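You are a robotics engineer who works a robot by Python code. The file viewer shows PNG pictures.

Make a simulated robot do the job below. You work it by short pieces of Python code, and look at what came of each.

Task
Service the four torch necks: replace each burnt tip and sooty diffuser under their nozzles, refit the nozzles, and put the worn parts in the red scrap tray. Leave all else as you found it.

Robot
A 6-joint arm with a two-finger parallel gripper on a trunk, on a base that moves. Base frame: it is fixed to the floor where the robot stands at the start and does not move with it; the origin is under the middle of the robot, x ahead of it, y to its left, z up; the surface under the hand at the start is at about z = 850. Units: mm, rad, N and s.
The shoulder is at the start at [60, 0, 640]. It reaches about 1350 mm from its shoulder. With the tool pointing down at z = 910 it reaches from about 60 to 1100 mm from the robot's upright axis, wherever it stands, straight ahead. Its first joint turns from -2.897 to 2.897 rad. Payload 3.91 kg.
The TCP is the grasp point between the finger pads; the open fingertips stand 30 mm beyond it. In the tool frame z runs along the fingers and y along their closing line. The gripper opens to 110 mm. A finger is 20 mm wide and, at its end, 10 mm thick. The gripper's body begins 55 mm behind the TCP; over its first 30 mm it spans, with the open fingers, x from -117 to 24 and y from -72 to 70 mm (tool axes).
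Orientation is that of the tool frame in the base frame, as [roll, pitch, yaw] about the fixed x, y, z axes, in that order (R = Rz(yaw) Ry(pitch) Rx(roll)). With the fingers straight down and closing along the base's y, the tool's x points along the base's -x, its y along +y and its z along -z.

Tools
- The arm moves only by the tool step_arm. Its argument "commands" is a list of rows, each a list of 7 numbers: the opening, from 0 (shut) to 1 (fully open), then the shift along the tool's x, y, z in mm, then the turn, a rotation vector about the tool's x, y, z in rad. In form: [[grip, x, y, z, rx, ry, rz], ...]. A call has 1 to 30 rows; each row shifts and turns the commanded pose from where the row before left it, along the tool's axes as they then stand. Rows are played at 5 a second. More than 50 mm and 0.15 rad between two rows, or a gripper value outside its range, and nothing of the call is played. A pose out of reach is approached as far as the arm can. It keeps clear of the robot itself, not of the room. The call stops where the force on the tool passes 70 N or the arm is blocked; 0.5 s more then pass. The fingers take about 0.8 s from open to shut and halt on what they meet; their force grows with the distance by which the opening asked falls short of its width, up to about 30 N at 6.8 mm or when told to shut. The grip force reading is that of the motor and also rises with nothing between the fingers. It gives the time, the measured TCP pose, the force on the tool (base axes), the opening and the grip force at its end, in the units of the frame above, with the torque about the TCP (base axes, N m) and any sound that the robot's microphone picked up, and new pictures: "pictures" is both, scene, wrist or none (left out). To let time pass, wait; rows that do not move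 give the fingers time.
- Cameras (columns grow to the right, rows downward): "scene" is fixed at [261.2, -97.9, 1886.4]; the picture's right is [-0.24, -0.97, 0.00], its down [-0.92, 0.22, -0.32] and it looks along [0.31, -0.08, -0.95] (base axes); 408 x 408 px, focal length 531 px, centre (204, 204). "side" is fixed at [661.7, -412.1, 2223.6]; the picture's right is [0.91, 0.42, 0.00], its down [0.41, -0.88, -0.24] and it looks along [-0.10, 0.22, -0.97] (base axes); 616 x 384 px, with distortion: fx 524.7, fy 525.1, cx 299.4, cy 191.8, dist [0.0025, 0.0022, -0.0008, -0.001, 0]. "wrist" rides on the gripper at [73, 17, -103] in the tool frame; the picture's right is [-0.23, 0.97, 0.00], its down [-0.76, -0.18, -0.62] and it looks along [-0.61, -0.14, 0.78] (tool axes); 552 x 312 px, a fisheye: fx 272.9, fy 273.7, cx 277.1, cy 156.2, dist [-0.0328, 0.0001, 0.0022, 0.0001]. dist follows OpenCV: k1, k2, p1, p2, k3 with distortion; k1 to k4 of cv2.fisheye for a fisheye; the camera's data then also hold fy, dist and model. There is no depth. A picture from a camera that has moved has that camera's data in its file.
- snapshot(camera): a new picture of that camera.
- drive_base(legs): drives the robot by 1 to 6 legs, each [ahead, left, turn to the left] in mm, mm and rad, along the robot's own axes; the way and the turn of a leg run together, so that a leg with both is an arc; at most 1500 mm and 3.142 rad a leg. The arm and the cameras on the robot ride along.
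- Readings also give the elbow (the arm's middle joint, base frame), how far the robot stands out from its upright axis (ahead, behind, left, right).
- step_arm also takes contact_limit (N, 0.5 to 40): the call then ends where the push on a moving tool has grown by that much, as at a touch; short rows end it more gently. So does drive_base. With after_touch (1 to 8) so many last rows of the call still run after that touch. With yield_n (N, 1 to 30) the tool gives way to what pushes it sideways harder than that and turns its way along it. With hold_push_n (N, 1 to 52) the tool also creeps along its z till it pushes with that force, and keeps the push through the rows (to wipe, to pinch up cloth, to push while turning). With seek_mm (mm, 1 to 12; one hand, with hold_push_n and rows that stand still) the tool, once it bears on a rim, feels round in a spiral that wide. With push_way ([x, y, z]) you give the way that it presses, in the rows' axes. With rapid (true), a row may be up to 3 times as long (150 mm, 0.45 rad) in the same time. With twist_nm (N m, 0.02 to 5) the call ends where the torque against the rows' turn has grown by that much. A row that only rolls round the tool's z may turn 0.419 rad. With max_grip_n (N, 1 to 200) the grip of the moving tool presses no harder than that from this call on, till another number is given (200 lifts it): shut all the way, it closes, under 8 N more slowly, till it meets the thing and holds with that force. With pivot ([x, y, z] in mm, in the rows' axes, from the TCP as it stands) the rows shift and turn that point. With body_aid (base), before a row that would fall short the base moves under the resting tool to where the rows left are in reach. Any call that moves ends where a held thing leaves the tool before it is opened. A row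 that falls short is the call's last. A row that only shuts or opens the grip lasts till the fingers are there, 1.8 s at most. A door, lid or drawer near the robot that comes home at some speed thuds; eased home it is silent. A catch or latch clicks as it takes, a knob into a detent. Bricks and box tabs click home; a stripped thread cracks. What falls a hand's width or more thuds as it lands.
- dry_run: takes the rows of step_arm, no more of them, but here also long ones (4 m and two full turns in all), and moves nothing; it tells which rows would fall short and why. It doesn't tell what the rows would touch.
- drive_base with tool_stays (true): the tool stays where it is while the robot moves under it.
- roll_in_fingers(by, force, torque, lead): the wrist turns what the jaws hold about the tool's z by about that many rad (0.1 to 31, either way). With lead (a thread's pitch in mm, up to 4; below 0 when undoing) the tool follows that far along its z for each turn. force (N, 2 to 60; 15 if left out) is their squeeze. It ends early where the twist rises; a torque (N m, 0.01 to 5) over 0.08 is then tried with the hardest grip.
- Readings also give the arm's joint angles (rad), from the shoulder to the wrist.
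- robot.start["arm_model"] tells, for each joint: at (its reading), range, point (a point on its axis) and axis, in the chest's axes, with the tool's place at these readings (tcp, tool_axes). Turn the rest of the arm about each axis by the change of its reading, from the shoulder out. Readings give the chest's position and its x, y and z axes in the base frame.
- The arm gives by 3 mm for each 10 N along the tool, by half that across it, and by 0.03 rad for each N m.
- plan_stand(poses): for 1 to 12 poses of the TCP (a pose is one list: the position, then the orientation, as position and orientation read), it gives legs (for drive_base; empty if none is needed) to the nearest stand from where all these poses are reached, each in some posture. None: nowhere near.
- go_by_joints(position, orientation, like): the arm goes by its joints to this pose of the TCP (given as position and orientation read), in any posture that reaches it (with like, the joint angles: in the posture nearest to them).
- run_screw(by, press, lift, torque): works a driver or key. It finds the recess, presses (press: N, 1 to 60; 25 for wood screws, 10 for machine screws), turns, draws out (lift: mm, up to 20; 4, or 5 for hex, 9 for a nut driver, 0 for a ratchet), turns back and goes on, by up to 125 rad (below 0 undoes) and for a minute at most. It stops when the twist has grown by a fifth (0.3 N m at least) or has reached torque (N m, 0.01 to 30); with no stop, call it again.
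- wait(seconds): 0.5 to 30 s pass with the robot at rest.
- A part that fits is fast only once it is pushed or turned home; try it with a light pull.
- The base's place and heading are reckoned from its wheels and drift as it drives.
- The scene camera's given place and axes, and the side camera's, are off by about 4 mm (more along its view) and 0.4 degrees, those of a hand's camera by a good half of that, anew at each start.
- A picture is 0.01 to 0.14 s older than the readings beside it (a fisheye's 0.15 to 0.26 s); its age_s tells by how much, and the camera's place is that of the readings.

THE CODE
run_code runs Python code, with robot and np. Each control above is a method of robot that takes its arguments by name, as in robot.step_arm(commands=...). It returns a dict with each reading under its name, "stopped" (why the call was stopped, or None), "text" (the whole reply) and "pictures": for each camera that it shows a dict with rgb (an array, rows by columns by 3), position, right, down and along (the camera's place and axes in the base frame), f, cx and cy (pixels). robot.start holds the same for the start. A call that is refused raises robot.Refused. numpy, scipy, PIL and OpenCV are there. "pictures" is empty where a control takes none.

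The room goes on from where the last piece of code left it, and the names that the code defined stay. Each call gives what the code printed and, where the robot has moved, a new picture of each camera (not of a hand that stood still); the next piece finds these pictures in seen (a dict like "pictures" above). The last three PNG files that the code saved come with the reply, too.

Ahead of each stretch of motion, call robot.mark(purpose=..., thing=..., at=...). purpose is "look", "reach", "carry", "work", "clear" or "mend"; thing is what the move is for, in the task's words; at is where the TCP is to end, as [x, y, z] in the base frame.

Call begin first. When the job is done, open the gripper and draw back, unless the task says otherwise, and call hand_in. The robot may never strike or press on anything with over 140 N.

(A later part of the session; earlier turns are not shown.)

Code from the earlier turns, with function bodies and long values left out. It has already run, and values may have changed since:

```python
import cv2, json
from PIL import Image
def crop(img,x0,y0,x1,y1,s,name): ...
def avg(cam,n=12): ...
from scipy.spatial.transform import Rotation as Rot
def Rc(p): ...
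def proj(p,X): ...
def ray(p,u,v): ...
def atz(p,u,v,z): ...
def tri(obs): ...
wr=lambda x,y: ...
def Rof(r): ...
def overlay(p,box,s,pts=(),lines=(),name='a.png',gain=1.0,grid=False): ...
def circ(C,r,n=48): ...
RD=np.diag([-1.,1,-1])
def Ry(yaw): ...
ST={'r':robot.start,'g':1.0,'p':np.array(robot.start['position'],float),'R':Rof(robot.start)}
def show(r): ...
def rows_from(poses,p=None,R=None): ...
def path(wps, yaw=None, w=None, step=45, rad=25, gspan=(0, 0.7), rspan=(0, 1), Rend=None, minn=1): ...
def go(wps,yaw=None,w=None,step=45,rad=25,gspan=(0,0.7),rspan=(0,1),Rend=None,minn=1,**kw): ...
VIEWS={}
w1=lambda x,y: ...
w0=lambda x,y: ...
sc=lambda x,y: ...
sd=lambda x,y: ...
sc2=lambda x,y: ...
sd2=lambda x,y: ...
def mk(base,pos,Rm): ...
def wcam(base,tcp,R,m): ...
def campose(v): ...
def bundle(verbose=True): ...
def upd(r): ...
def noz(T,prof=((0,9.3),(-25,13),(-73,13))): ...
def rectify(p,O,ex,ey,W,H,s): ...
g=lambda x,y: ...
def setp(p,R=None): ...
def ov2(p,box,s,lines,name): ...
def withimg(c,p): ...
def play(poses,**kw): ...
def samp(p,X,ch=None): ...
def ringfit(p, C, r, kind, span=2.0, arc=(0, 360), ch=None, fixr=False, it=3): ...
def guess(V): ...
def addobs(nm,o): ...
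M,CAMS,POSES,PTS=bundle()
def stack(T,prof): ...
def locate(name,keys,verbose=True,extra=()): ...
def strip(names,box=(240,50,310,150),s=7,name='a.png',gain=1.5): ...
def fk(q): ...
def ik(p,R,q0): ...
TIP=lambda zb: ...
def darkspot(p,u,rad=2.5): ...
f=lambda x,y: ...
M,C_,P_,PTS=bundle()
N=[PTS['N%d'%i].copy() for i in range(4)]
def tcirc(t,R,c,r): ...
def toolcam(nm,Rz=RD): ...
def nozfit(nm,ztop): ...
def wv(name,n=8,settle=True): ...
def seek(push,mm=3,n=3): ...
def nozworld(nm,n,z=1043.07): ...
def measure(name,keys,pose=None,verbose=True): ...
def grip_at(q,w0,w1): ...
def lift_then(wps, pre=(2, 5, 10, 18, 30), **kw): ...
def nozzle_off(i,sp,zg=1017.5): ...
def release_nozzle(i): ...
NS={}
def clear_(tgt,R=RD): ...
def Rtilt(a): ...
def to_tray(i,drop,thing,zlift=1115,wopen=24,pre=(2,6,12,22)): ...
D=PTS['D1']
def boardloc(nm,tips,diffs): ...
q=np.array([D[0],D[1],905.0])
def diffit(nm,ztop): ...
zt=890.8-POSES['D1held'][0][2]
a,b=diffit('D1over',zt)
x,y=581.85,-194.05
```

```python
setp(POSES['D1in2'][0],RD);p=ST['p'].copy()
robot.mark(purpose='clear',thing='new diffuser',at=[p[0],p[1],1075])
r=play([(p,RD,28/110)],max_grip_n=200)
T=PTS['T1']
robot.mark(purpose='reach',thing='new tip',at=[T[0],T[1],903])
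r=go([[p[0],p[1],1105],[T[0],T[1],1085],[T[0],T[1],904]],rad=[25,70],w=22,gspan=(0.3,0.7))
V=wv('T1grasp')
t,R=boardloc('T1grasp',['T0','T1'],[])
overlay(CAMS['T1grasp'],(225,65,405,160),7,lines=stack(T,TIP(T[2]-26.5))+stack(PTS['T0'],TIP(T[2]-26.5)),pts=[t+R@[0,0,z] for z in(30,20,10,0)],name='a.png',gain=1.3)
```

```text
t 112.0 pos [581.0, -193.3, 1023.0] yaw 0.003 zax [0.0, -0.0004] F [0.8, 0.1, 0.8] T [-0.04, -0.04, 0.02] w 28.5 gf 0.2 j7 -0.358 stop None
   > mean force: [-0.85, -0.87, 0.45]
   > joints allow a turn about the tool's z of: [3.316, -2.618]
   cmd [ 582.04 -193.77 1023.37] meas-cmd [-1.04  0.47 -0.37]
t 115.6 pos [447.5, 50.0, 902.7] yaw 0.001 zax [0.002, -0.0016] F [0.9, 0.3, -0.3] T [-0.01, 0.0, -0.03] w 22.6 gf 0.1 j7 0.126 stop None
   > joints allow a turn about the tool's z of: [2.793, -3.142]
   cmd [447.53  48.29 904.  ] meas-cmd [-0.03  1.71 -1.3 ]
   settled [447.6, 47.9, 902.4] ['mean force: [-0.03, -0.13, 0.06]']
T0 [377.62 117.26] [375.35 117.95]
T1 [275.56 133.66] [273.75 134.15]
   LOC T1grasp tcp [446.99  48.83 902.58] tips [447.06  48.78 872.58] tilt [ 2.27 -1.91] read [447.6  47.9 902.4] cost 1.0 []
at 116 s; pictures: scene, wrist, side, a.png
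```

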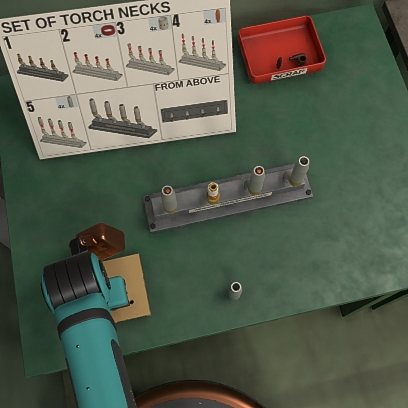

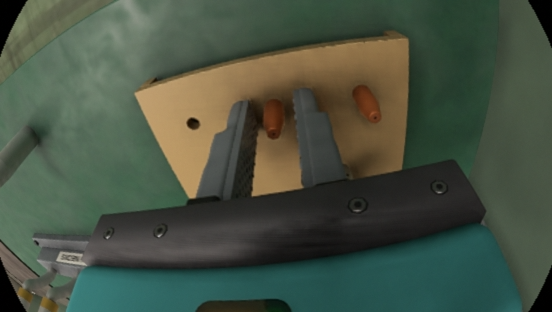

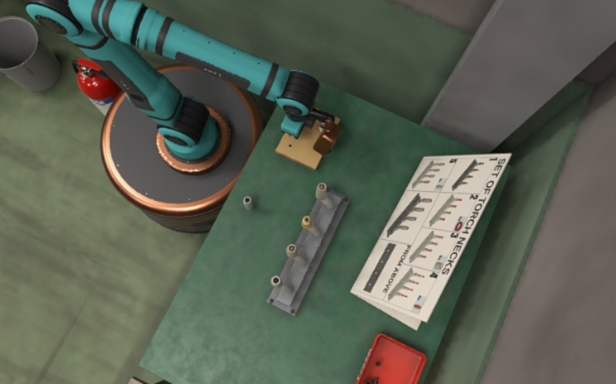

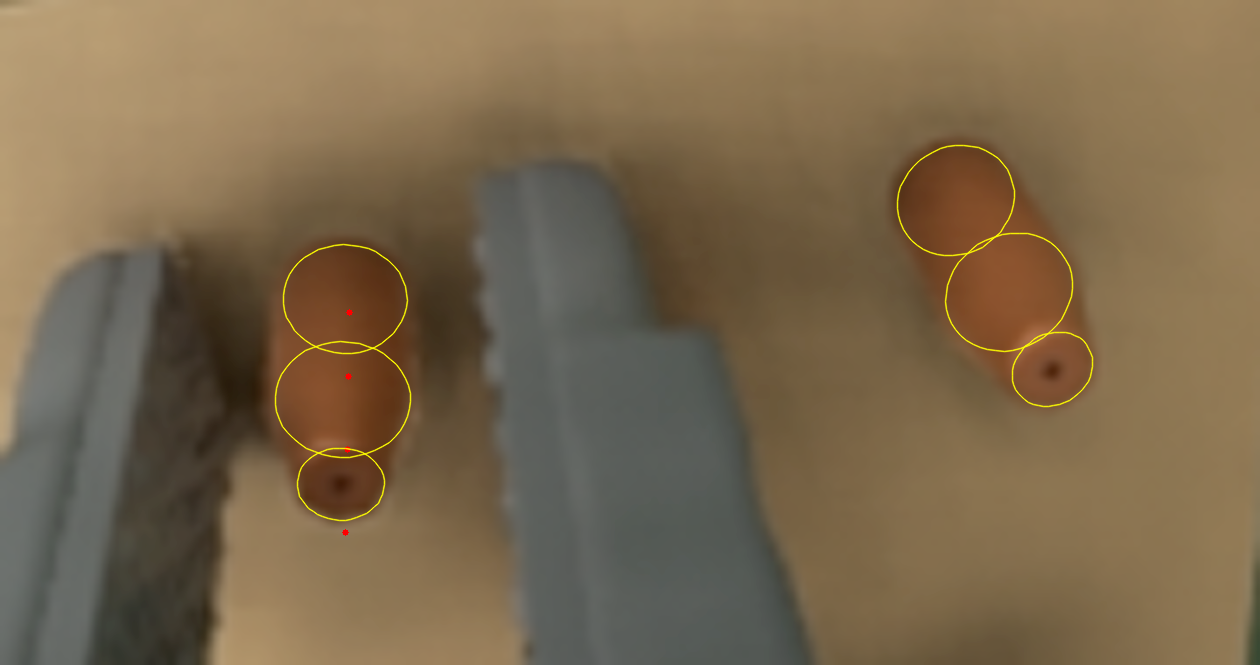

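```python
def tipfit(nm,ztop=-7):
    c=toolcam(nm);u=darkspot(c,proj(c,[0,0,ztop])[0],4);X=atz(c,u[0],u[1],ztop)
    b=ringfit(c,[X[0],X[1],ztop-37],3.3,-1,span=1.5,arc=(120,240),fixr=True,it=3,ch=[1,-1,0])
    print('   TIP',nm,u,X,'stem',b[0],b[2]);return X
setp(POSES['T1grasp'][0],RD)
q=np.array([T[0],T[1]-0.1,903.0])
r=grip_at(q,20,16)
V=wv('T1held',6)
x,y=N[1][:2]
robot.mark(purpose='carry',thing='new tip',at=[x,y,1047])
r=lift_then([[q[0],q[1],1090],[x,y,1115],[x+0.5,y,1066]],pre=(2,6,12,22),rad=[60,25])
V=wv('T1over',10);t,R=locate('T1over',['N0','N2','N3','b1','b2'])
for nm in ['T2over','T2in','T1held','T1over']: tipfit(nm)
strip(['T2over','T1over'],box=(230,40,320,150),s=8)
```

```text
t 117.0 pos [448.6, 47.6, 904.0] yaw 0.001 zax [0.0, -0.0016] F [-1.0, 2.6, 0.0] T [0.01, 0.04, 0.0] w 9.5 gf 29.6 j7 0.122 stop None
   > mean force: [-0.31, 0.15, -0.14]
   > joints allow a turn about the tool's z of: [2.793, -3.142]
   cmd [447.53  48.19 903.  ] meas-cmd [ 1.07 -0.59  1.  ]
   settled [448.7, 47.7, 904.0] ['mean force: [-1.61, 1.04, -0.02]']
t 121.7 pos [583.8, -193.3, 1066.5] yaw 0.002 zax [-0.001, 0.0006] F [-0.7, 0.2, -0.1] T [0.01, 0.04, 0.0] w 9.4 gf 30.0 j7 -0.358 stop None
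   > joints allow a turn about the tool's z of: [3.316, -2.618]
   cmd [ 582.9  -194.01 1066.  ] meas-cmd [0.9  0.71 0.5 ]
   settled [583.8, -193.2, 1066.5] ['mean force: [-0.3, -0.15, -0.15]']
   LOC T1over tcp [ 583.29 -193.1  1066.92] tips [ 583.28 -193.1  1036.92] tilt [-0.15  0.07] read [ 583.8 -193.2 1066.5] cost 0.8 ['N2', 'N3', 'b1', 'b2']
   TIP T2over [275.95 136.15] [ 2.15  0.2  -7.  ] stem [ -0.28  -0.14 -44.  ] 0.14371864173981377
   TIP T2in [273.95 132.35] [-0.22 -0.24 -7.  ] stem [ -1.95  -0.9  -44.  ] 0.2397278099925962
   TIP T1held [273.85 135.95] [ 1.81 -0.77 -7.  ] stem [  2.32  -1.59 -44.  ] 0.11061440514248835
   TIP T1over [273.95 131.75] [-0.56 -0.16 -7.  ] stem [ -0.76  -0.34 -44.  ] 0.1020844788199842
at 122 s; pictures: scene, wrist, side, a.png
```

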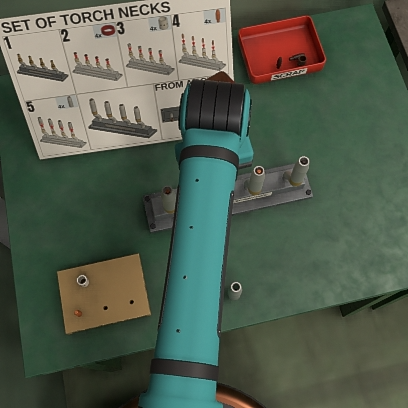

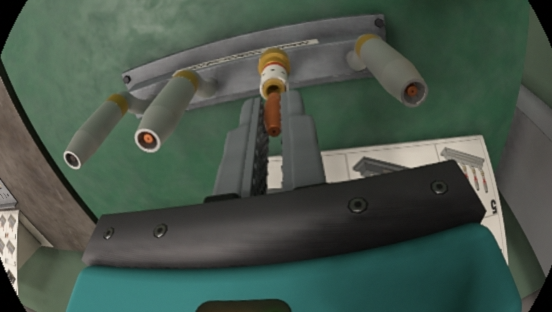

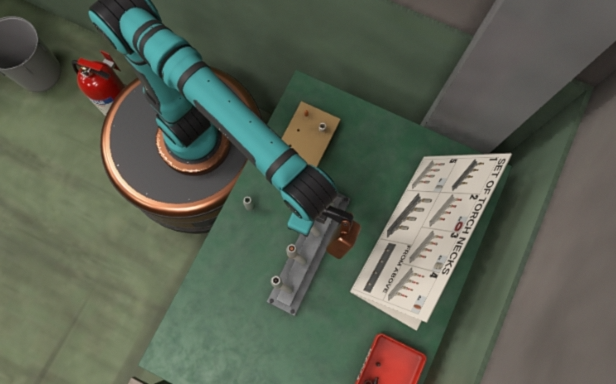

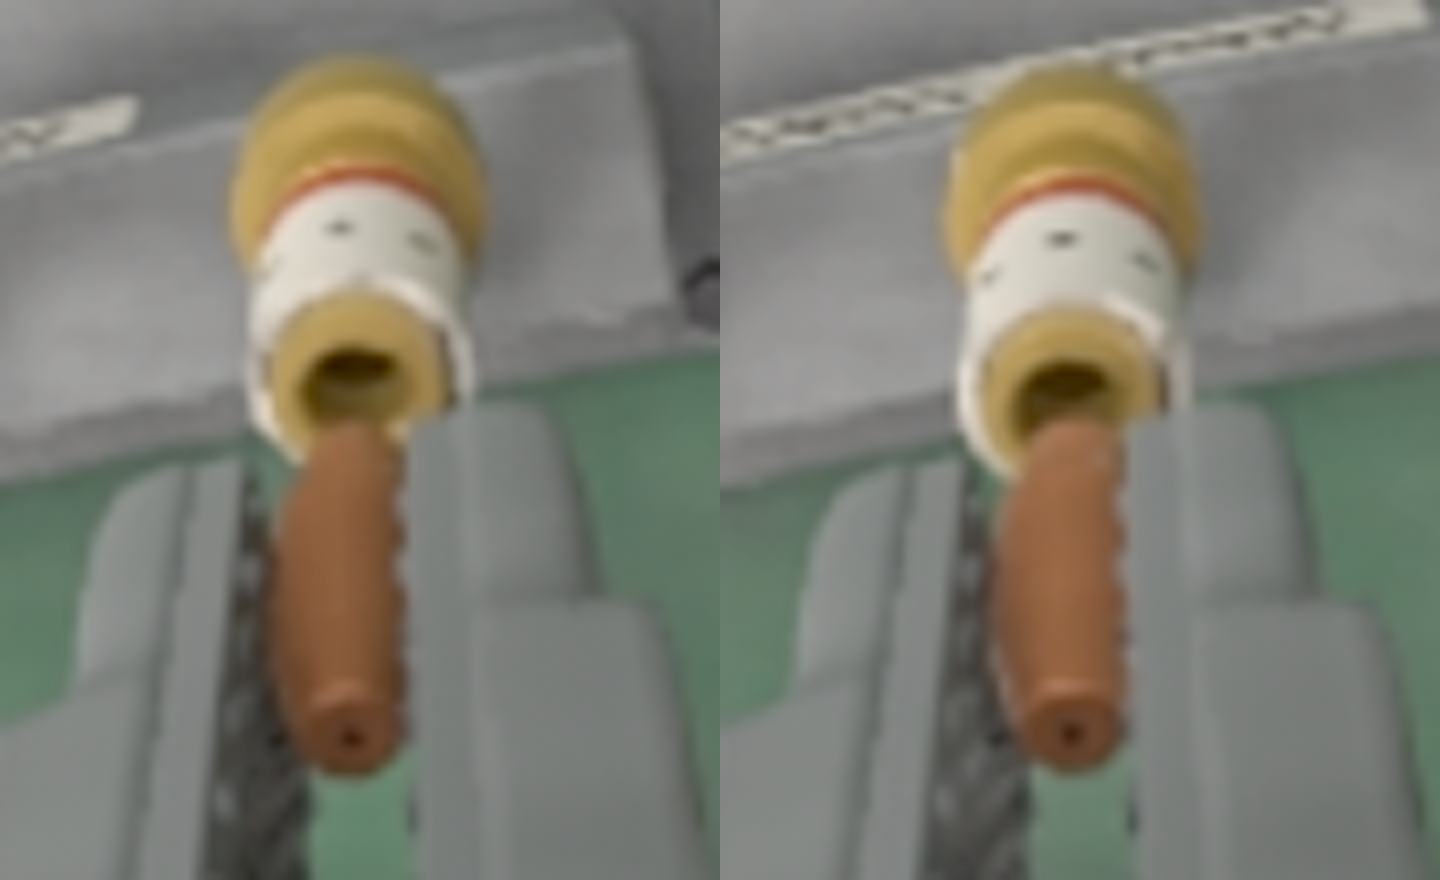

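```python
setp(POSES['T1over'][0],RD)
x,y=N[1][0]+0.7,N[1][1]
r=play([(np.array([x,y,z]),RD,0) for z in [1065,1062,1059,1056,1053,1050,1048.5,1047,1046,1045,1044]],contact_limit=6)
V=wv('T1in');t,R=locate('T1in',['N0','N2','N3','b1','b2'])
strip(['T2in','T1in'],box=(230,40,320,150),s=8)
```

```text
t 125.2 pos [582.7, -194.3, 1046.6] yaw 0.002 zax [-0.001, 0.0006] F [-1.2, 1.2, 0.7] T [0.06, 0.04, 0.0] w 9.4 gf 29.9 j7 -0.36 stop stopped in row 11: the force on the tool changed by as much as was asked; the commanded pose now lies on the row's line, as far along as the tool got
   > joints allow a turn about the tool's z of: [3.316, -2.618]
   > stopped in row 11: the force on the tool changed by as much as was asked; the commanded pose now lies on the row's line, as far along as the tool got
   cmd [ 583.1  -194.01 1046.6 ] meas-cmd [-0.4  -0.29  0.  ]
   settled [582.7, -194.3, 1046.5] ['mean force: [-0.26, 0.61, 1.07]']
   LOC T1in tcp [ 583.68 -194.42 1047.57] tips [ 583.67 -194.4  1017.57] tilt [-0.56  0.51] read [ 582.7 -194.3 1046.5] cost 1.8 ['N2', 'N3', 'b1', 'b2']
at 126 s; pictures: scene, wrist, side, a.png
```

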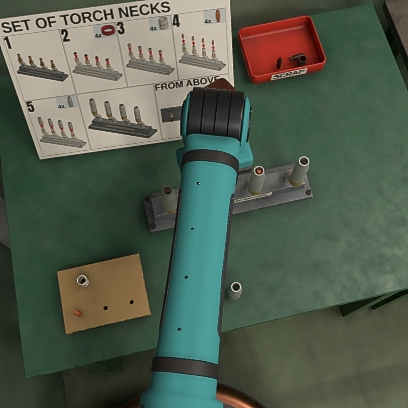

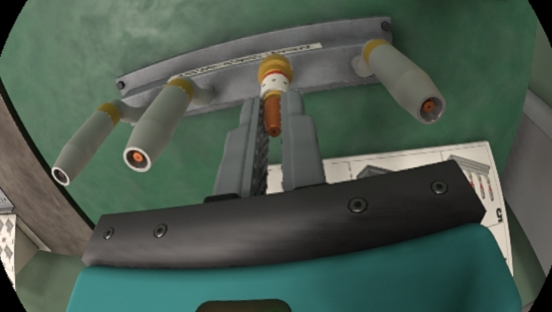

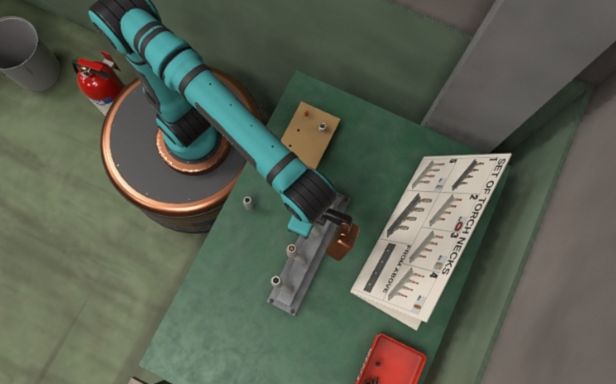

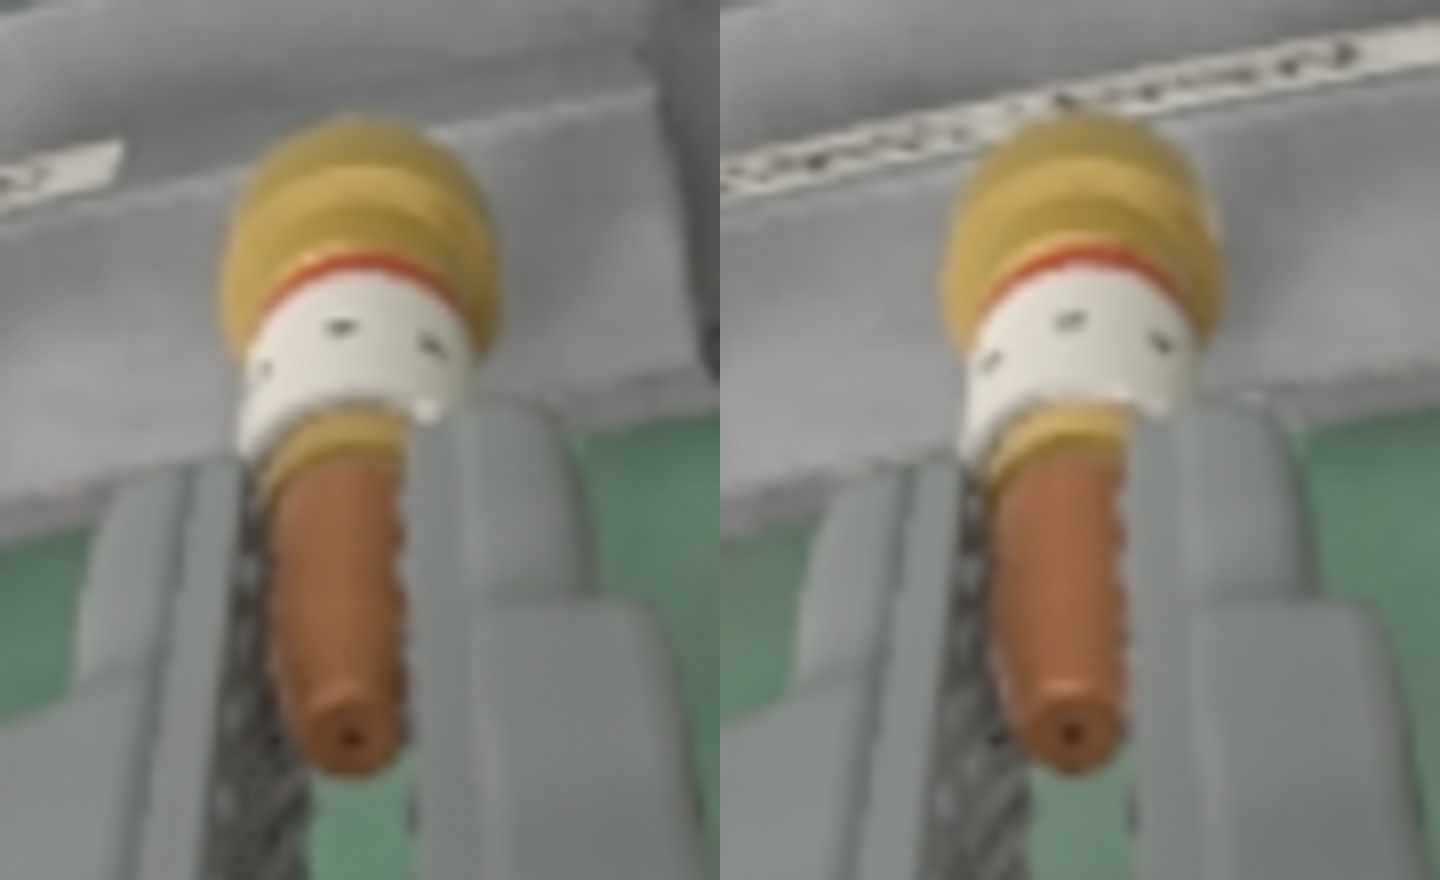

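```python
def to_nozzle(i,thing='new tip',wopen=22):
    p=ST['p'].copy()
    robot.mark(purpose='clear',thing=thing,at=[p[0],p[1],1085])
    play([(p,RD,wopen/110)],max_grip_n=200)
    s=NS[i]['meas']+NS[i]['off']
    robot.mark(purpose='reach',thing='nozzle of neck %d'%(i+1),at=[s[0],s[1],897])
    r=go([[p[0],p[1],1100],[s[0],s[1],1085],[s[0],s[1],897]],rad=[22,70],w=40,gspan=(0.15,0.6))
    nm='n%dre'%(i+1);V=wv(nm);return nozpose(nm)
def nozpose(nm):
    # upright nozzle: solve its height and offset in the hand from the top ring and the foot
    V=VIEWS[nm];R=guess(V)[1];c=wcam(V,np.zeros(3),R,M);zs=np.array([23.,28.]);d=[];ab=[]
    for z in zs:
        x0=-(z-25.5)*0.9
        a=ringfit(c,[x0,0,z],7.0,+1,span=2.5,arc=(90,270),it=4,fixr=True)[0]-[0.3,-0.1,0]
        b=ringfit(c,[0,0,z-74],12.5,-1,span=2.5,arc=(110,250),fixr=True,it=4,ch=[1,-1,0])[0]-[0.9,-0.15,0]
        d.append(a[0]-b[0]);ab.append((a+b)/2)
    zv=zs[0]+(zs[1]-zs[0])*d[0]/(d[0]-d[1]);zr=922.4-guess(V)[0][2];z=0.5*(zv+zr)
    off=ab[0]+(ab[1]-ab[0])*(z-zs[0])/(zs[1]-zs[0])
    print('   nozzle offset',off[:2],'ztop vis %.1f read %.1f'%(zv,zr));return off[:2],z
setp(POSES['T1in'][0],RD)
nozpose('n2rel');nozpose('n1rel')
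off,z=to_nozzle(1)
strip(['n2rel','n2re'],box=(225,65,325,205),s=6)
```

```text
nozzle offset [-0.71 -0.04] ztop vis 26.2 read 26.3
   nozzle offset [-1.42 -0.19] ztop vis 25.5 read 25.5
t 126.2 pos [582.8, -194.8, 1046.2] yaw 0.002 zax [-0.002, 0.0026] F [0.2, 0.8, -0.6] T [-0.02, -0.01, -0.01] w 22.3 gf 0.1 j7 -0.36 stop None
   > mean force: [0.04, 0.24, 0.17]
   > joints allow a turn about the tool's z of: [3.316, -2.618]
   cmd [ 583.68 -194.42 1047.57] meas-cmd [-0.88 -0.38 -1.37]
t 128.8 pos [417.3, -195.1, 896.0] yaw 0.002 zax [0.002, 0.0036] F [-0.1, 0.3, -0.5] T [0.0, 0.01, -0.01] w 40.5 gf 0.1 j7 -0.508 stop None
   > joints allow a turn about the tool's z of: [3.491, -2.443]
   cmd [ 417.23 -195.51  897.  ] meas-cmd [ 0.07  0.41 -1.  ]
   settled [417.0, -195.0, 896.1] ['mean force: [-0.21, -0.24, -0.39]']
   nozzle offset [ 0.19 -0.94] ztop vis 25.7 read 26.1
at 129 s; pictures: scene, wrist, side, a.png
```

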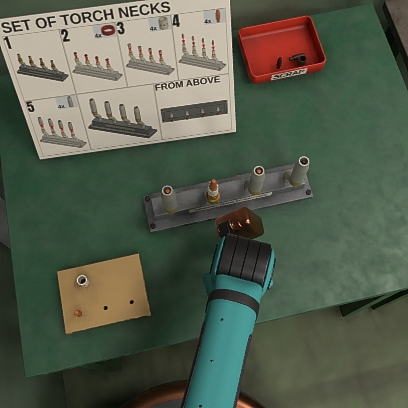

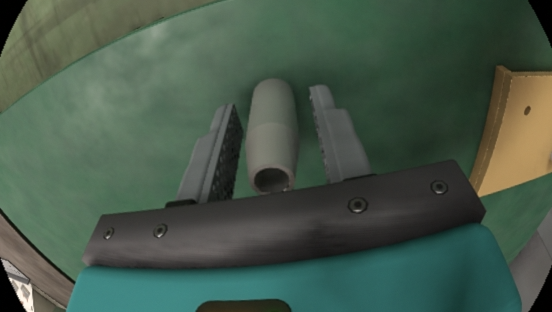

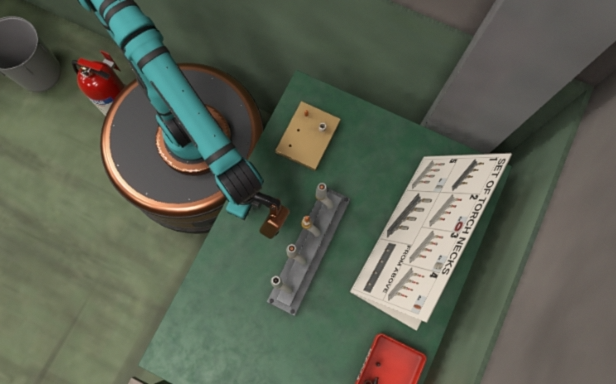

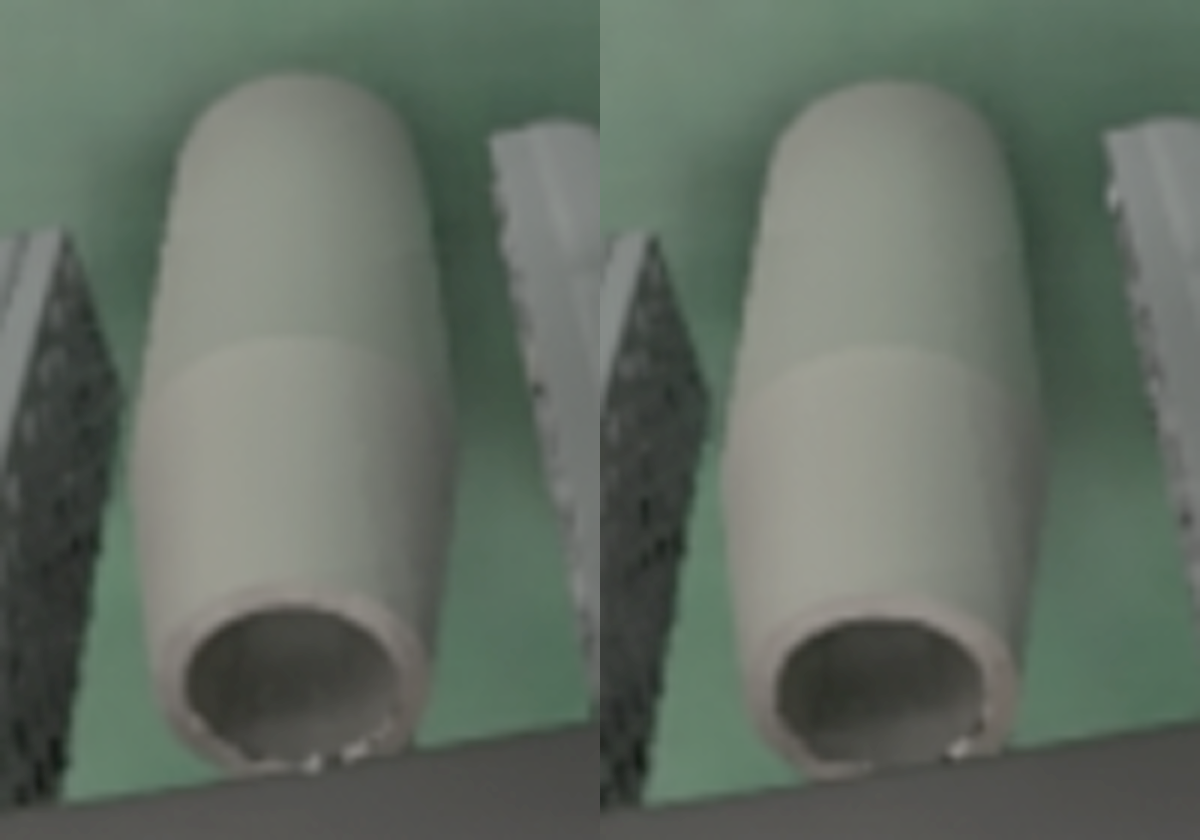

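```python
def nozzle_over(i,off,keys):
    q=ST['p']+[off[0],off[1]+0.2,0]
    grip_at(q,36,30)
    nm='n%dreheld'%(i+1);V=wv(nm,6);o2,z=nozpose(nm)
    x,y=N[i][:2]
    robot.mark(purpose='carry',thing='nozzle of neck %d'%(i+1),at=[x,y,1017])
    r=go([[q[0],q[1],1112],[x,y,1128],[x,y,1068]],rad=[70,22],step=42)
    nm='n%dover'%(i+1);V=wv(nm);t,R=locate(nm,keys)
    a,b=nozfit(nm,z);b=b-[1.05,-0.15,0];a=a-[0.3,-0.1,0]
    foot=t+R@(RD.T@b);print('   in hand top',a,'foot',b,'foot - neck',foot-N[i])
    overlay(toolcam(nm),(225,35,325,205),5,lines=[circ(a,7),circ(b+[1.05,-.15,0],12.5)],name='a.png',gain=1.4)
    return t,foot
t,foot=nozzle_over(1,off,['N0','N2','N3','b1','b2'])
```

```text
t 130.0 pos [417.6, -197.1, 896.7] yaw 0.004 zax [0.002, 0.0036] F [0.4, 1.1, -0.2] T [0.0, 0.0, 0.0] w 24.6 gf 30.0 j7 -0.51 stop None
   > mean force: [0.71, -0.07, -0.27]
   > joints allow a turn about the tool's z of: [3.491, -2.443]
   cmd [ 417.42 -196.25  897.  ] meas-cmd [ 0.18 -0.85 -0.3 ]
   settled [417.6, -197.2, 896.7] ['mean force: [0.04, 0.27, -0.18]']
   nozzle offset [-0.36 -0.02] ztop vis 26.1 read 25.5
t 133.4 pos [581.5, -192.8, 1067.6] yaw 0.004 zax [0.002, 0.0016] F [0.1, -0.6, -1.0] T [-0.01, 0.03, 0.0] w 24.6 gf 29.6 j7 -0.36 stop None
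   > joints allow a turn about the tool's z of: [3.316, -2.618]
   cmd [ 582.4  -194.01 1068.  ] meas-cmd [-0.9   1.21 -0.4 ]
   settled [581.8, -192.4, 1067.2] ['mean force: [-0.04, -0.12, -1.27]']
   LOC n2over tcp [ 581.99 -192.58 1068.09] tips [ 582.04 -192.53 1038.1 ] tilt [1.48 1.68] read [ 581.8 -192.4 1067.2] cost 0.6 ['N2', 'N3', 'b1', 'b2']
   NOZ n2over top [ 0.04 -0.1  25.78] e 0.08 bottom [ -1.6    0.36 -48.22] e 0.55
   in hand top [-0.26  0.   25.78] foot [ -2.65   0.51 -48.22] foot - neck [ -2.99   2.01 -23.22]
at 134 s; pictures: scene, wrist, side, a.png
```

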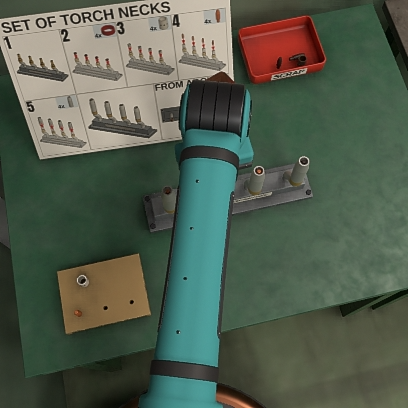

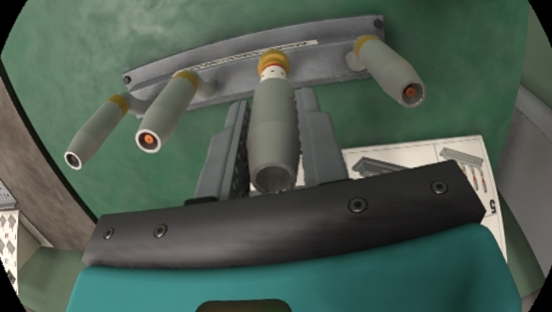

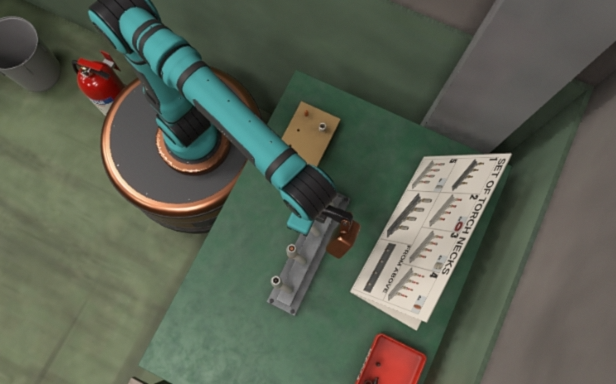

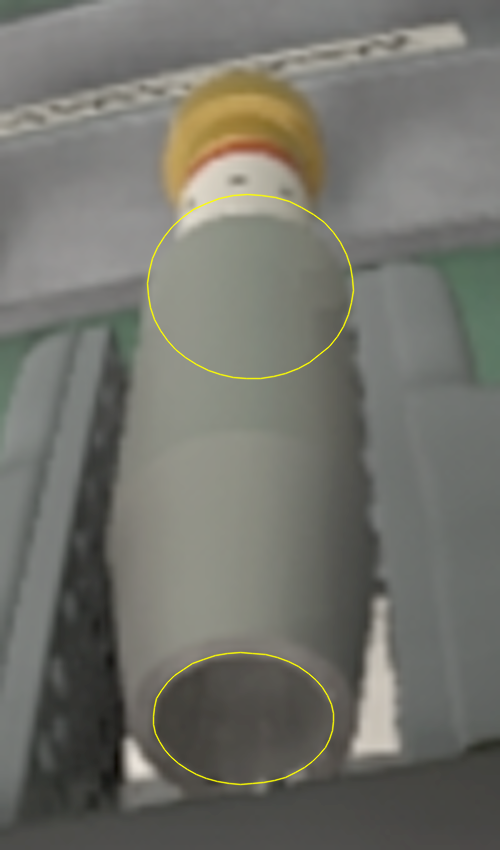

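```python
def nozzle_down(i,nm,o2,keys):
    t,R=POSES[nm];setp(t,RD)
    x,y=N[i][:2]-o2-48*R[:2,2]
    print('target',x,y)
    r=play([(np.array([x,y,z]),RD,0) for z in [1067,1064,1060,1057,1054,1050,1045,1040,1035,1031,1027,1024,1021,1019,1017,1015]],contact_limit=8)
    nm='n%ddown2'%(i+1);V=wv(nm);t,R=locate(nm,keys);strip(['n1seat',nm],box=(225,45,325,205),s=6);return r
r=nozzle_down(1,'n2over',np.array([-0.36,-0.02]),['N0','N2','N3','b1','b2'])
```

```text
target 582.6894328646969 -194.0675100426702
t 135.9 pos [584.4, -195.2, 1056.5] yaw 0.003 zax [0.003, 0.0016] F [0.9, -0.1, 0.7] T [0.04, -0.02, -0.04] w 24.6 gf 30.2 j7 -0.363 stop stopped in row 7: the force on the tool changed by as much as was asked; the commanded pose now lies on the row's line, as far along as the tool got
   > joints allow a turn about the tool's z of: [3.316, -2.618]
   > stopped in row 7: the force on the tool changed by as much as was asked; the commanded pose now lies on the row's line, as far along as the tool got
   cmd [ 582.69 -194.07 1056.5 ] meas-cmd [ 1.71 -1.13  0.  ]
   settled [584.3, -195.2, 1056.5] ['mean force: [-0.1, 0.44, 1.18]']
   LOC n2down2 tcp [ 583.32 -195.61 1056.15] tips [ 583.36 -195.54 1026.15] tilt [1.62 2.27] read [ 584.3 -195.2 1056.5] cost 2.2 ['N0', 'N2', 'N3', 'b1', 'b2']
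at 136 s; pictures: scene, wrist, side, a.png
```

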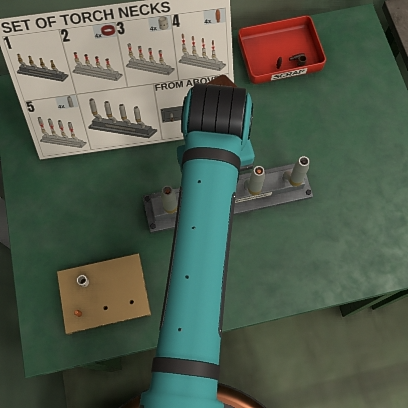

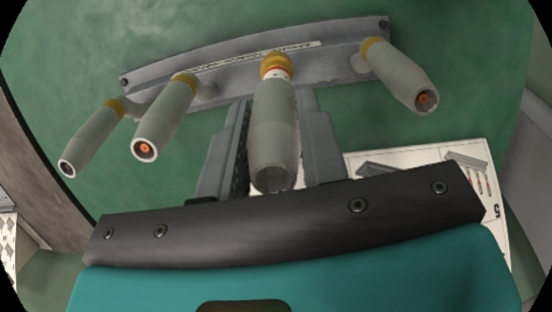

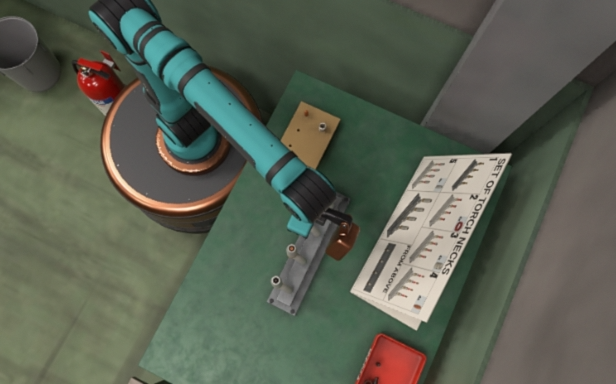

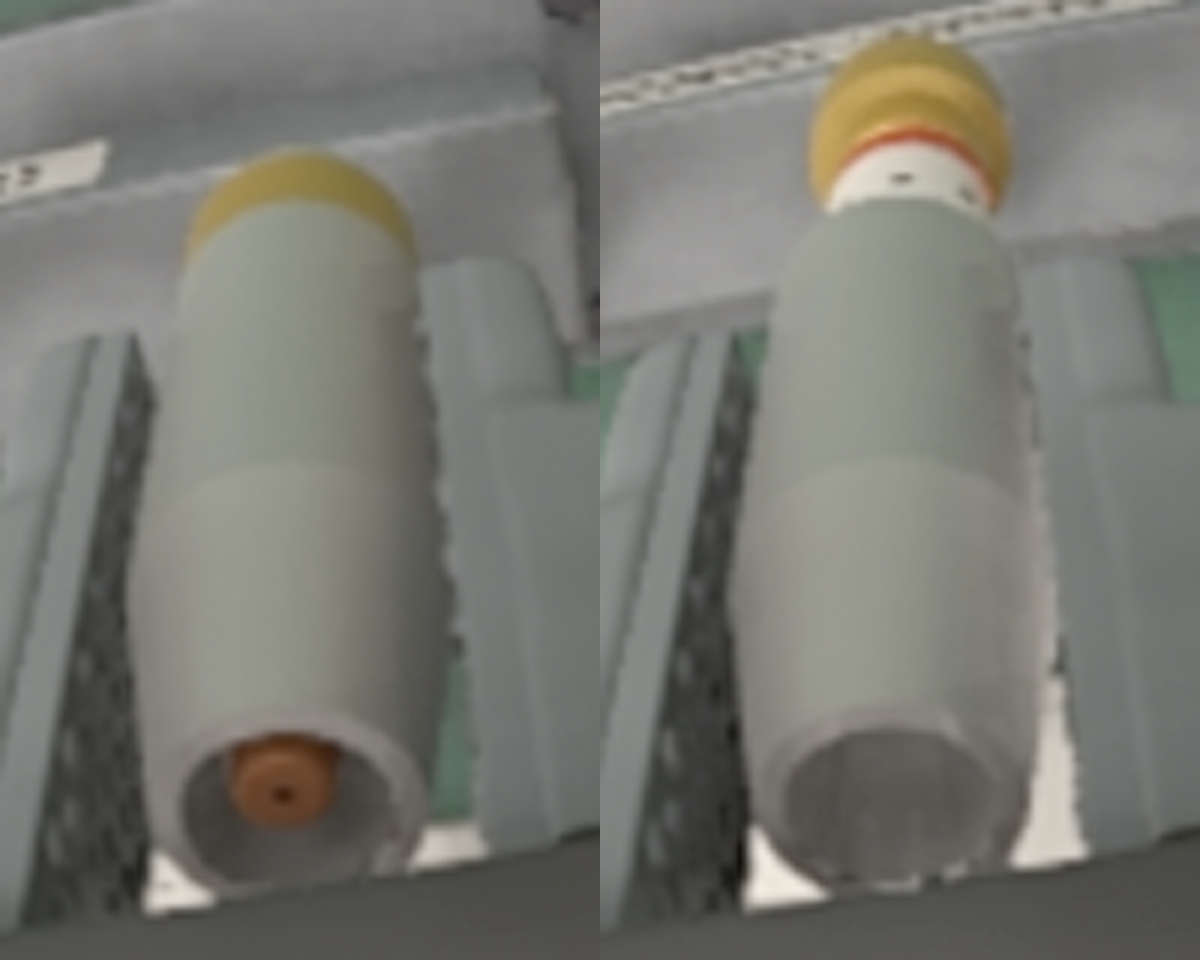

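```python
robot.mark(purpose='work',thing='nozzle of neck 2',at=[582.4,-194,1017])
r=seek(20,3)
V=wv('n2seat');t,R=locate('n2seat',['N0','N2','N3','b1','b2']);nozworld('n2seat',N[1])
strip(['n1seat','n2seat'],box=(225,45,325,205),s=6)
```

```text
t 142.5 pos [582.4, -194.8, 1015.5] yaw 0.002 zax [-0.003, 0.0046] F [-1.5, 1.5, 2.1] T [-0.01, 0.08, -0.01] w 24.6 gf 29.6 j7 -0.363 stop stopped in row 3: it sank and bears again, or is held from two sides; the commanded pose is now the measured one
   > mean force: [0.44, 0.91, 5.42]
   > joints allow a turn about the tool's z of: [3.316, -2.618]
   > the tool went since the first touch: [-0.2, 1.1, -39.3]
   > heard: snap
   > stopped in row 3: it sank and bears again, or is held from two sides; the commanded pose is now the measured one
   settled [582.4, -194.8, 1015.5] ['mean force: [0.25, 1.98, 1.22]']
   LOC n2seat tcp [ 582.69 -194.17 1017.03] tips [ 582.58 -193.97  987.03] tilt [-3.63  6.65] read [ 582.4 -194.8 1015.5] cost 1.5 ['N2', 'N3', 'b1', 'b2']
   seated n2seat top [-0.08 -0.5  -0.03] bottom [  0.98  -0.11 -74.03] 0.07236247057024311 0.13403442320730416
at 143 s; pictures: scene, wrist, side, a.png
```

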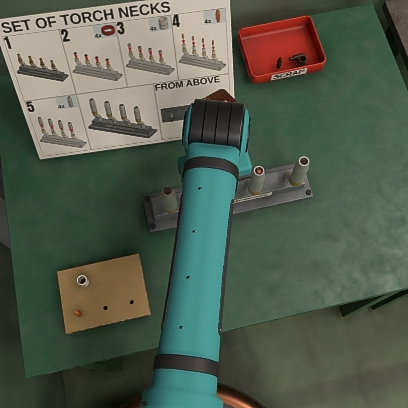

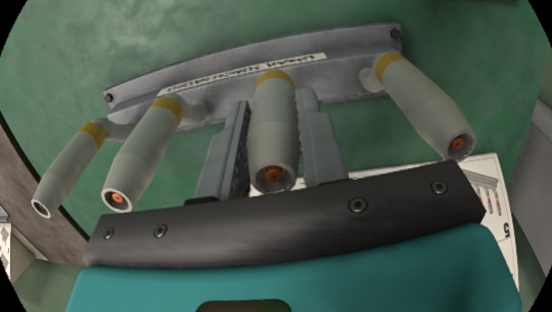

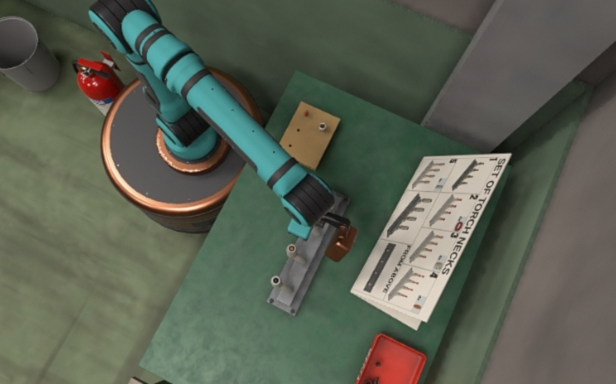

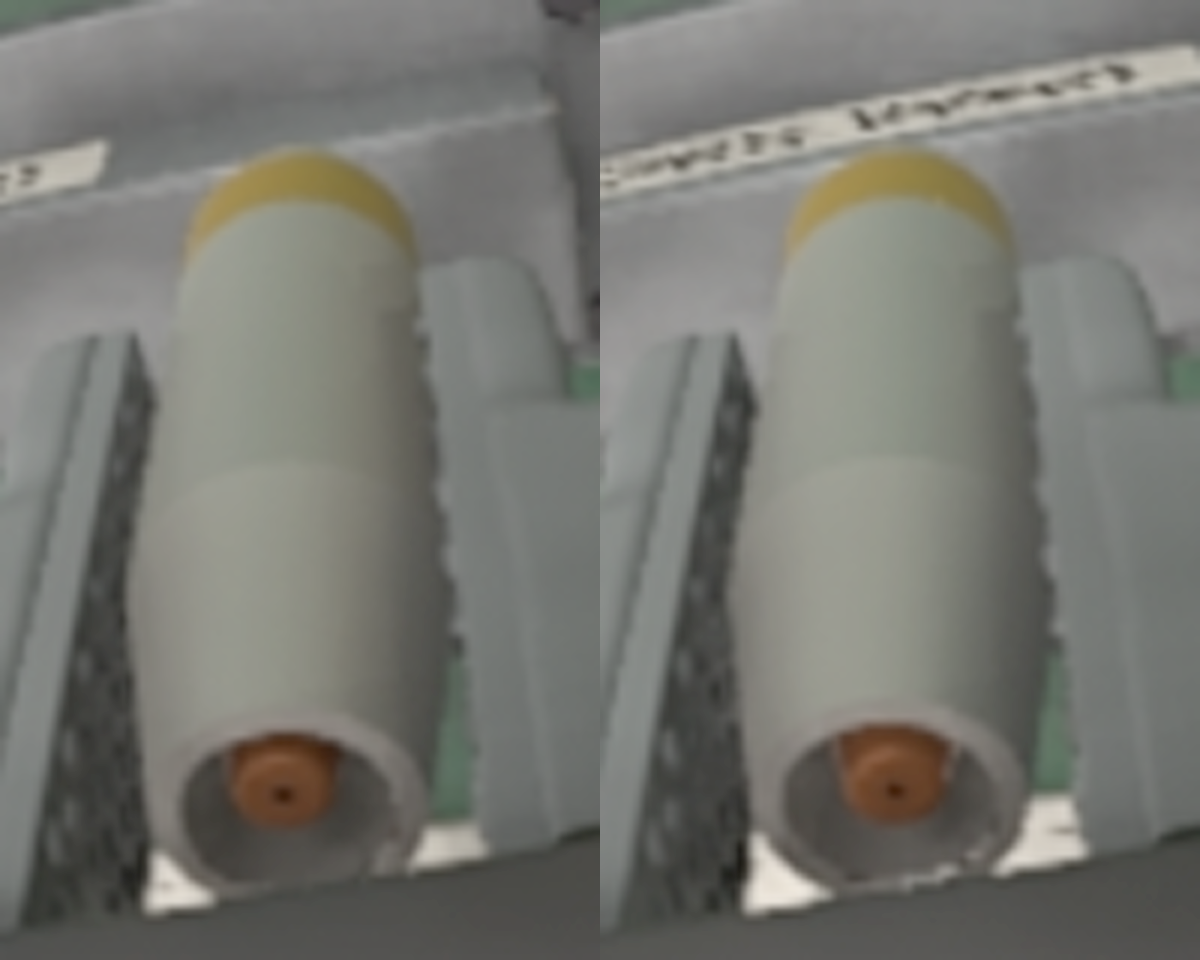

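```python
def next_nozzle(i,prev,keys):
    t,R=POSES[prev];setp((t+ST['mp'])/2,Rot.from_matrix([R,ST['mR']]).mean().as_matrix());p=ST['p'].copy()
    robot.mark(purpose='clear',thing='nozzle of neck %d'%i,at=[p[0],p[1],1085])
    r=play([(p,ST['R'],42/110)])
    x,y=N[i][:2]
    robot.mark(purpose='reach',thing='nozzle of neck %d'%(i+1),at=[x,y,1017])
    r=go([[p[0],p[1],1100],[x,y,1100],[x,y,1017.5]],yaw=0,rad=24)
    nm='n%dgrasp'%(i+1);V=wv(nm);t,R=locate(nm,keys);nozworld(nm,N[i]);return t
def soft_rebase(t,g=0.6):
    setp(ST['p']+g*(t-ST['p']),RD)
t=next_nozzle(2,'n2seat',['N0','N1','N3','b1','b2'])
if np.linalg.norm((t-N[2])[:2])<4.5:
    soft_rebase(t);x,y=N[2][:2];q=np.array([x+0.2,y,1017.5])
    grip_at(q,38,31)
    V=wv('n3held',6);locate('n3held',['N0','N1','N3','b1','b2'])
    robot.mark(purpose='work',thing='nozzle of neck 3',at=[x,y,1050])
    r=play([(q+[0,0,d],RD,0.0) for d in [2,5,10,17,24,29,32]])
    V=wv('n3up');t,R=locate('n3up',['N0','N1','N3','b1','b2'])
    strip(['n3held','n3up'],box=(225,45,325,205),s=6,gain=1.1)
```

```text
t 143.5 pos [582.1, -196.2, 1014.6] yaw 0.003 zax [-0.005, 0.0076] F [-0.3, 0.9, 0.0] T [0.0, -0.01, -0.03] w 41.5 gf 0.0 j7 -0.363 stop None
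   > mean force: [0.32, 0.45, -0.11]
   > joints allow a turn about the tool's z of: [3.316, -2.618]
   cmd [ 582.55 -194.48 1016.26] meas-cmd [-0.45 -1.72 -1.66]
t 145.5 pos [580.2, -273.4, 1017.5] yaw 0.004 zax [0.002, 0.0006] F [-0.2, 0.6, -0.4] T [0.01, 0.03, 0.0] w 41.5 gf 0.0 j7 -0.489 stop None
   > joints allow a turn about the tool's z of: [3.491, -2.443]
   cmd [ 580.93 -273.8  1017.5 ] meas-cmd [-0.73  0.4   0.  ]
   settled [578.9, -273.7, 1017.3] ['mean force: [0.26, 0.11, -0.11]']
   LOC n3grasp tcp [ 580.61 -272.93 1017.98] tips [ 580.63 -272.88  987.98] tilt [0.75 1.59] read [ 578.9 -273.7 1017.3] cost 1.8 ['N3', 'b1', 'b2']
   seated n3grasp top [ 0.14  0.06 -0.02] bottom [  0.76  -0.07 -74.02] 0.06518320065331187 0.12790761811622842
t 146.7 pos [580.1, -274.1, 1017.6] yaw 0.004 zax [-0.0, 0.0026] F [-0.5, 2.0, 1.4] T [0.02, 0.0, 0.01] w 24.5 gf 29.8 j7 -0.49 stop None
   > mean force: [-0.13, 0.52, -0.11]
   > joints allow a turn about the tool's z of: [3.491, -2.443]
   cmd [ 581.13 -273.8  1017.5 ] meas-cmd [-1.03 -0.3   0.1 ]
   settled [580.2, -274.1, 1017.6] ['mean force: [-0.38, 1.51, 1.48]']
   LOC n3held tcp [ 580.69 -273.61 1017.73] tips [ 580.69 -273.51  987.73] tilt [-0.29  3.32] read [ 580.2 -274.1 1017.6] cost 1.5 ['N3', 'b1', 'b2']
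t 149.0 pos [581.3, -275.5, 1047.7] yaw 0.005 zax [-0.002, 0.0046] F [-1.0, -0.4, -0.5] T [0.02, 0.05, -0.03] w 24.5 gf 29.8 j7 -0.49 stop None
   > joints allow a turn about the tool's z of: [3.491, -2.443]
   > heard: pop
   cmd [ 581.13 -273.8  1049.5 ] meas-cmd [ 0.17 -1.7  -1.8 ]
   settled [581.3, -275.4, 1047.7] ['mean force: [-1.03, -0.43, -1.26]']
   LOC n3up tcp [ 581.81 -274.41 1047.94] tips [ 581.72 -274.26 1017.94] tilt [-3.02  5.08] read [ 581.3 -275.4 1047.7] cost 1.5 ['N0', 'N3', 'b1', 'b2']
at 149 s; pictures: scene, wrist, side, a.png
```

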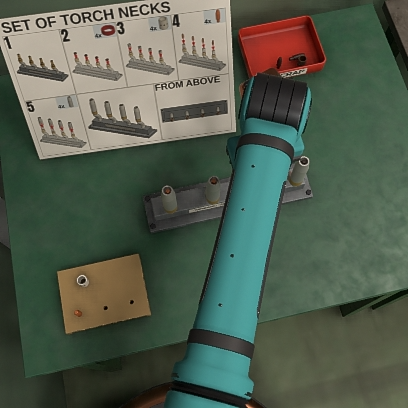

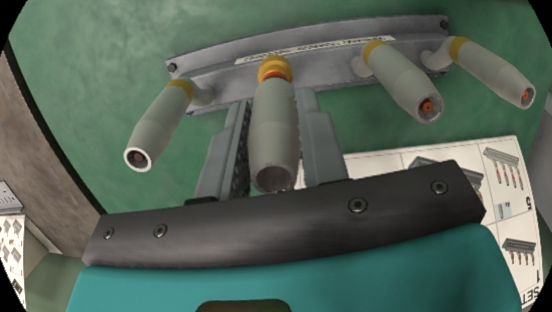

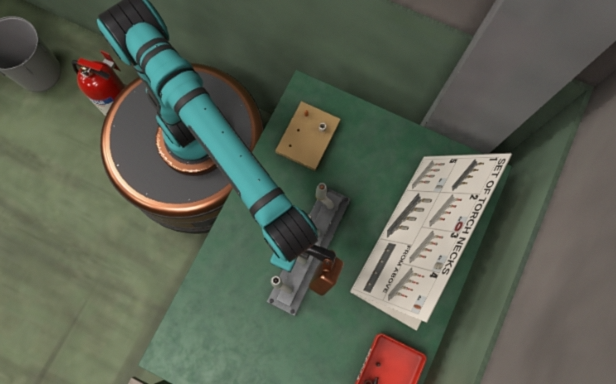

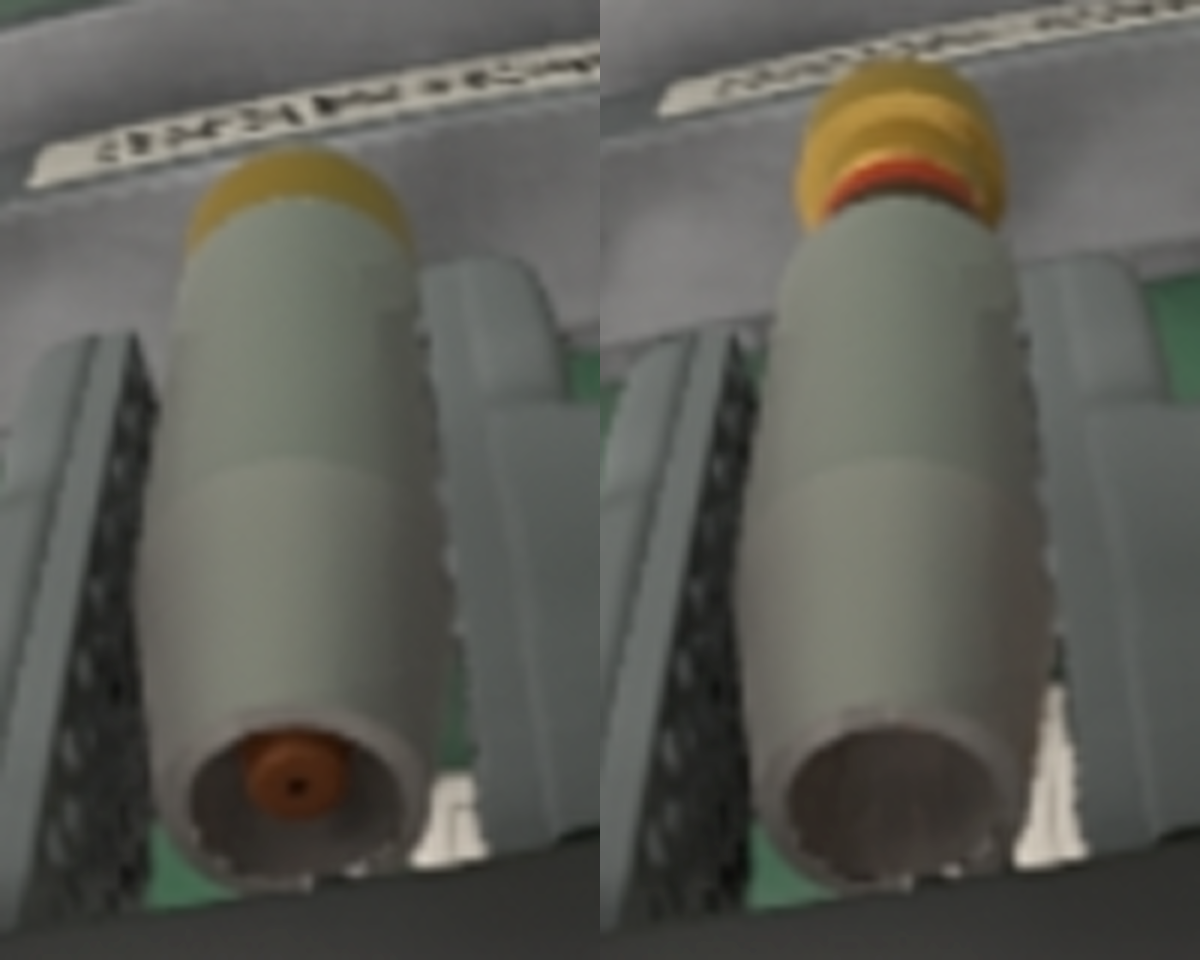

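```python
def nozzle_to_bench(i,sp,pre):
    p=ST['p'].copy()
    robot.mark(purpose='carry',thing='nozzle of neck %d'%(i+1),at=[sp[0],sp[1],897])
    r=lift_then([[p[0],p[1],1125],[sp[0],sp[1],1110],[sp[0],sp[1],904]],pre=pre,rad=[20,70],step=42)
    if r['stopped']: return r
    p=ST['p'].copy()
    return play([(p-[0,0,d],RD,0.0) for d in [2,4,5.5,7,8,9,10,11,12]],contact_limit=3)
r=nozzle_to_bench(2,[412,-275],(5,14))
V=wv('n3set');nozfit('n3set',26)
S1=avg('scene',6);D1=avg('side',6)
Image.fromarray(np.hstack([cv2.resize(S1['rgb'][155:205,235:285],None,fx=12,fy=12,interpolation=cv2.INTER_CUBIC),cv2.resize(D1['rgb'][228:278,268:318],None,fx=12,fy=12,interpolation=cv2.INTER_CUBIC)])).save('b.png')
```

```text
t 152.7 pos [412.5, -275.6, 902.0] yaw 0.005 zax [-0.002, 0.0046] F [0.1, 0.2, -1.1] T [0.01, 0.03, -0.01] w 24.5 gf 29.5 j7 -0.67 stop None
   > joints allow a turn about the tool's z of: [3.665, -2.269]
   cmd [ 412. -275.  904.] meas-cmd [ 0.5 -0.6 -2. ]
t 154.4 pos [412.2, -277.8, 897.4] yaw 0.005 zax [-0.001, 0.0046] F [0.4, 0.2, -0.6] T [0.01, 0.03, 0.0] w 24.5 gf 30.3 j7 -0.67 stop stopped in row 6: the force on the tool changed by as much as was asked; the commanded pose now lies on the row's line, as far along as the tool got
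   > joints allow a turn about the tool's z of: [3.665, -2.269]
   > stopped in row 6: the force on the tool changed by as much as was asked; the commanded pose now lies on the row's line, as far along as the tool got
   cmd [ 412.  -275.   897.4] meas-cmd [ 0.2 -2.8  0. ]
   settled [412.2, -277.8, 897.4] ['mean force: [-0.29, 0.23, 0.42]']
   NOZ n3set top [-0.11  0.07 26.  ] e 0.08 bottom [  0.6   -0.13 -48.  ] e 0.14
at 155 s; pictures: scene, wrist, side, b.png
```

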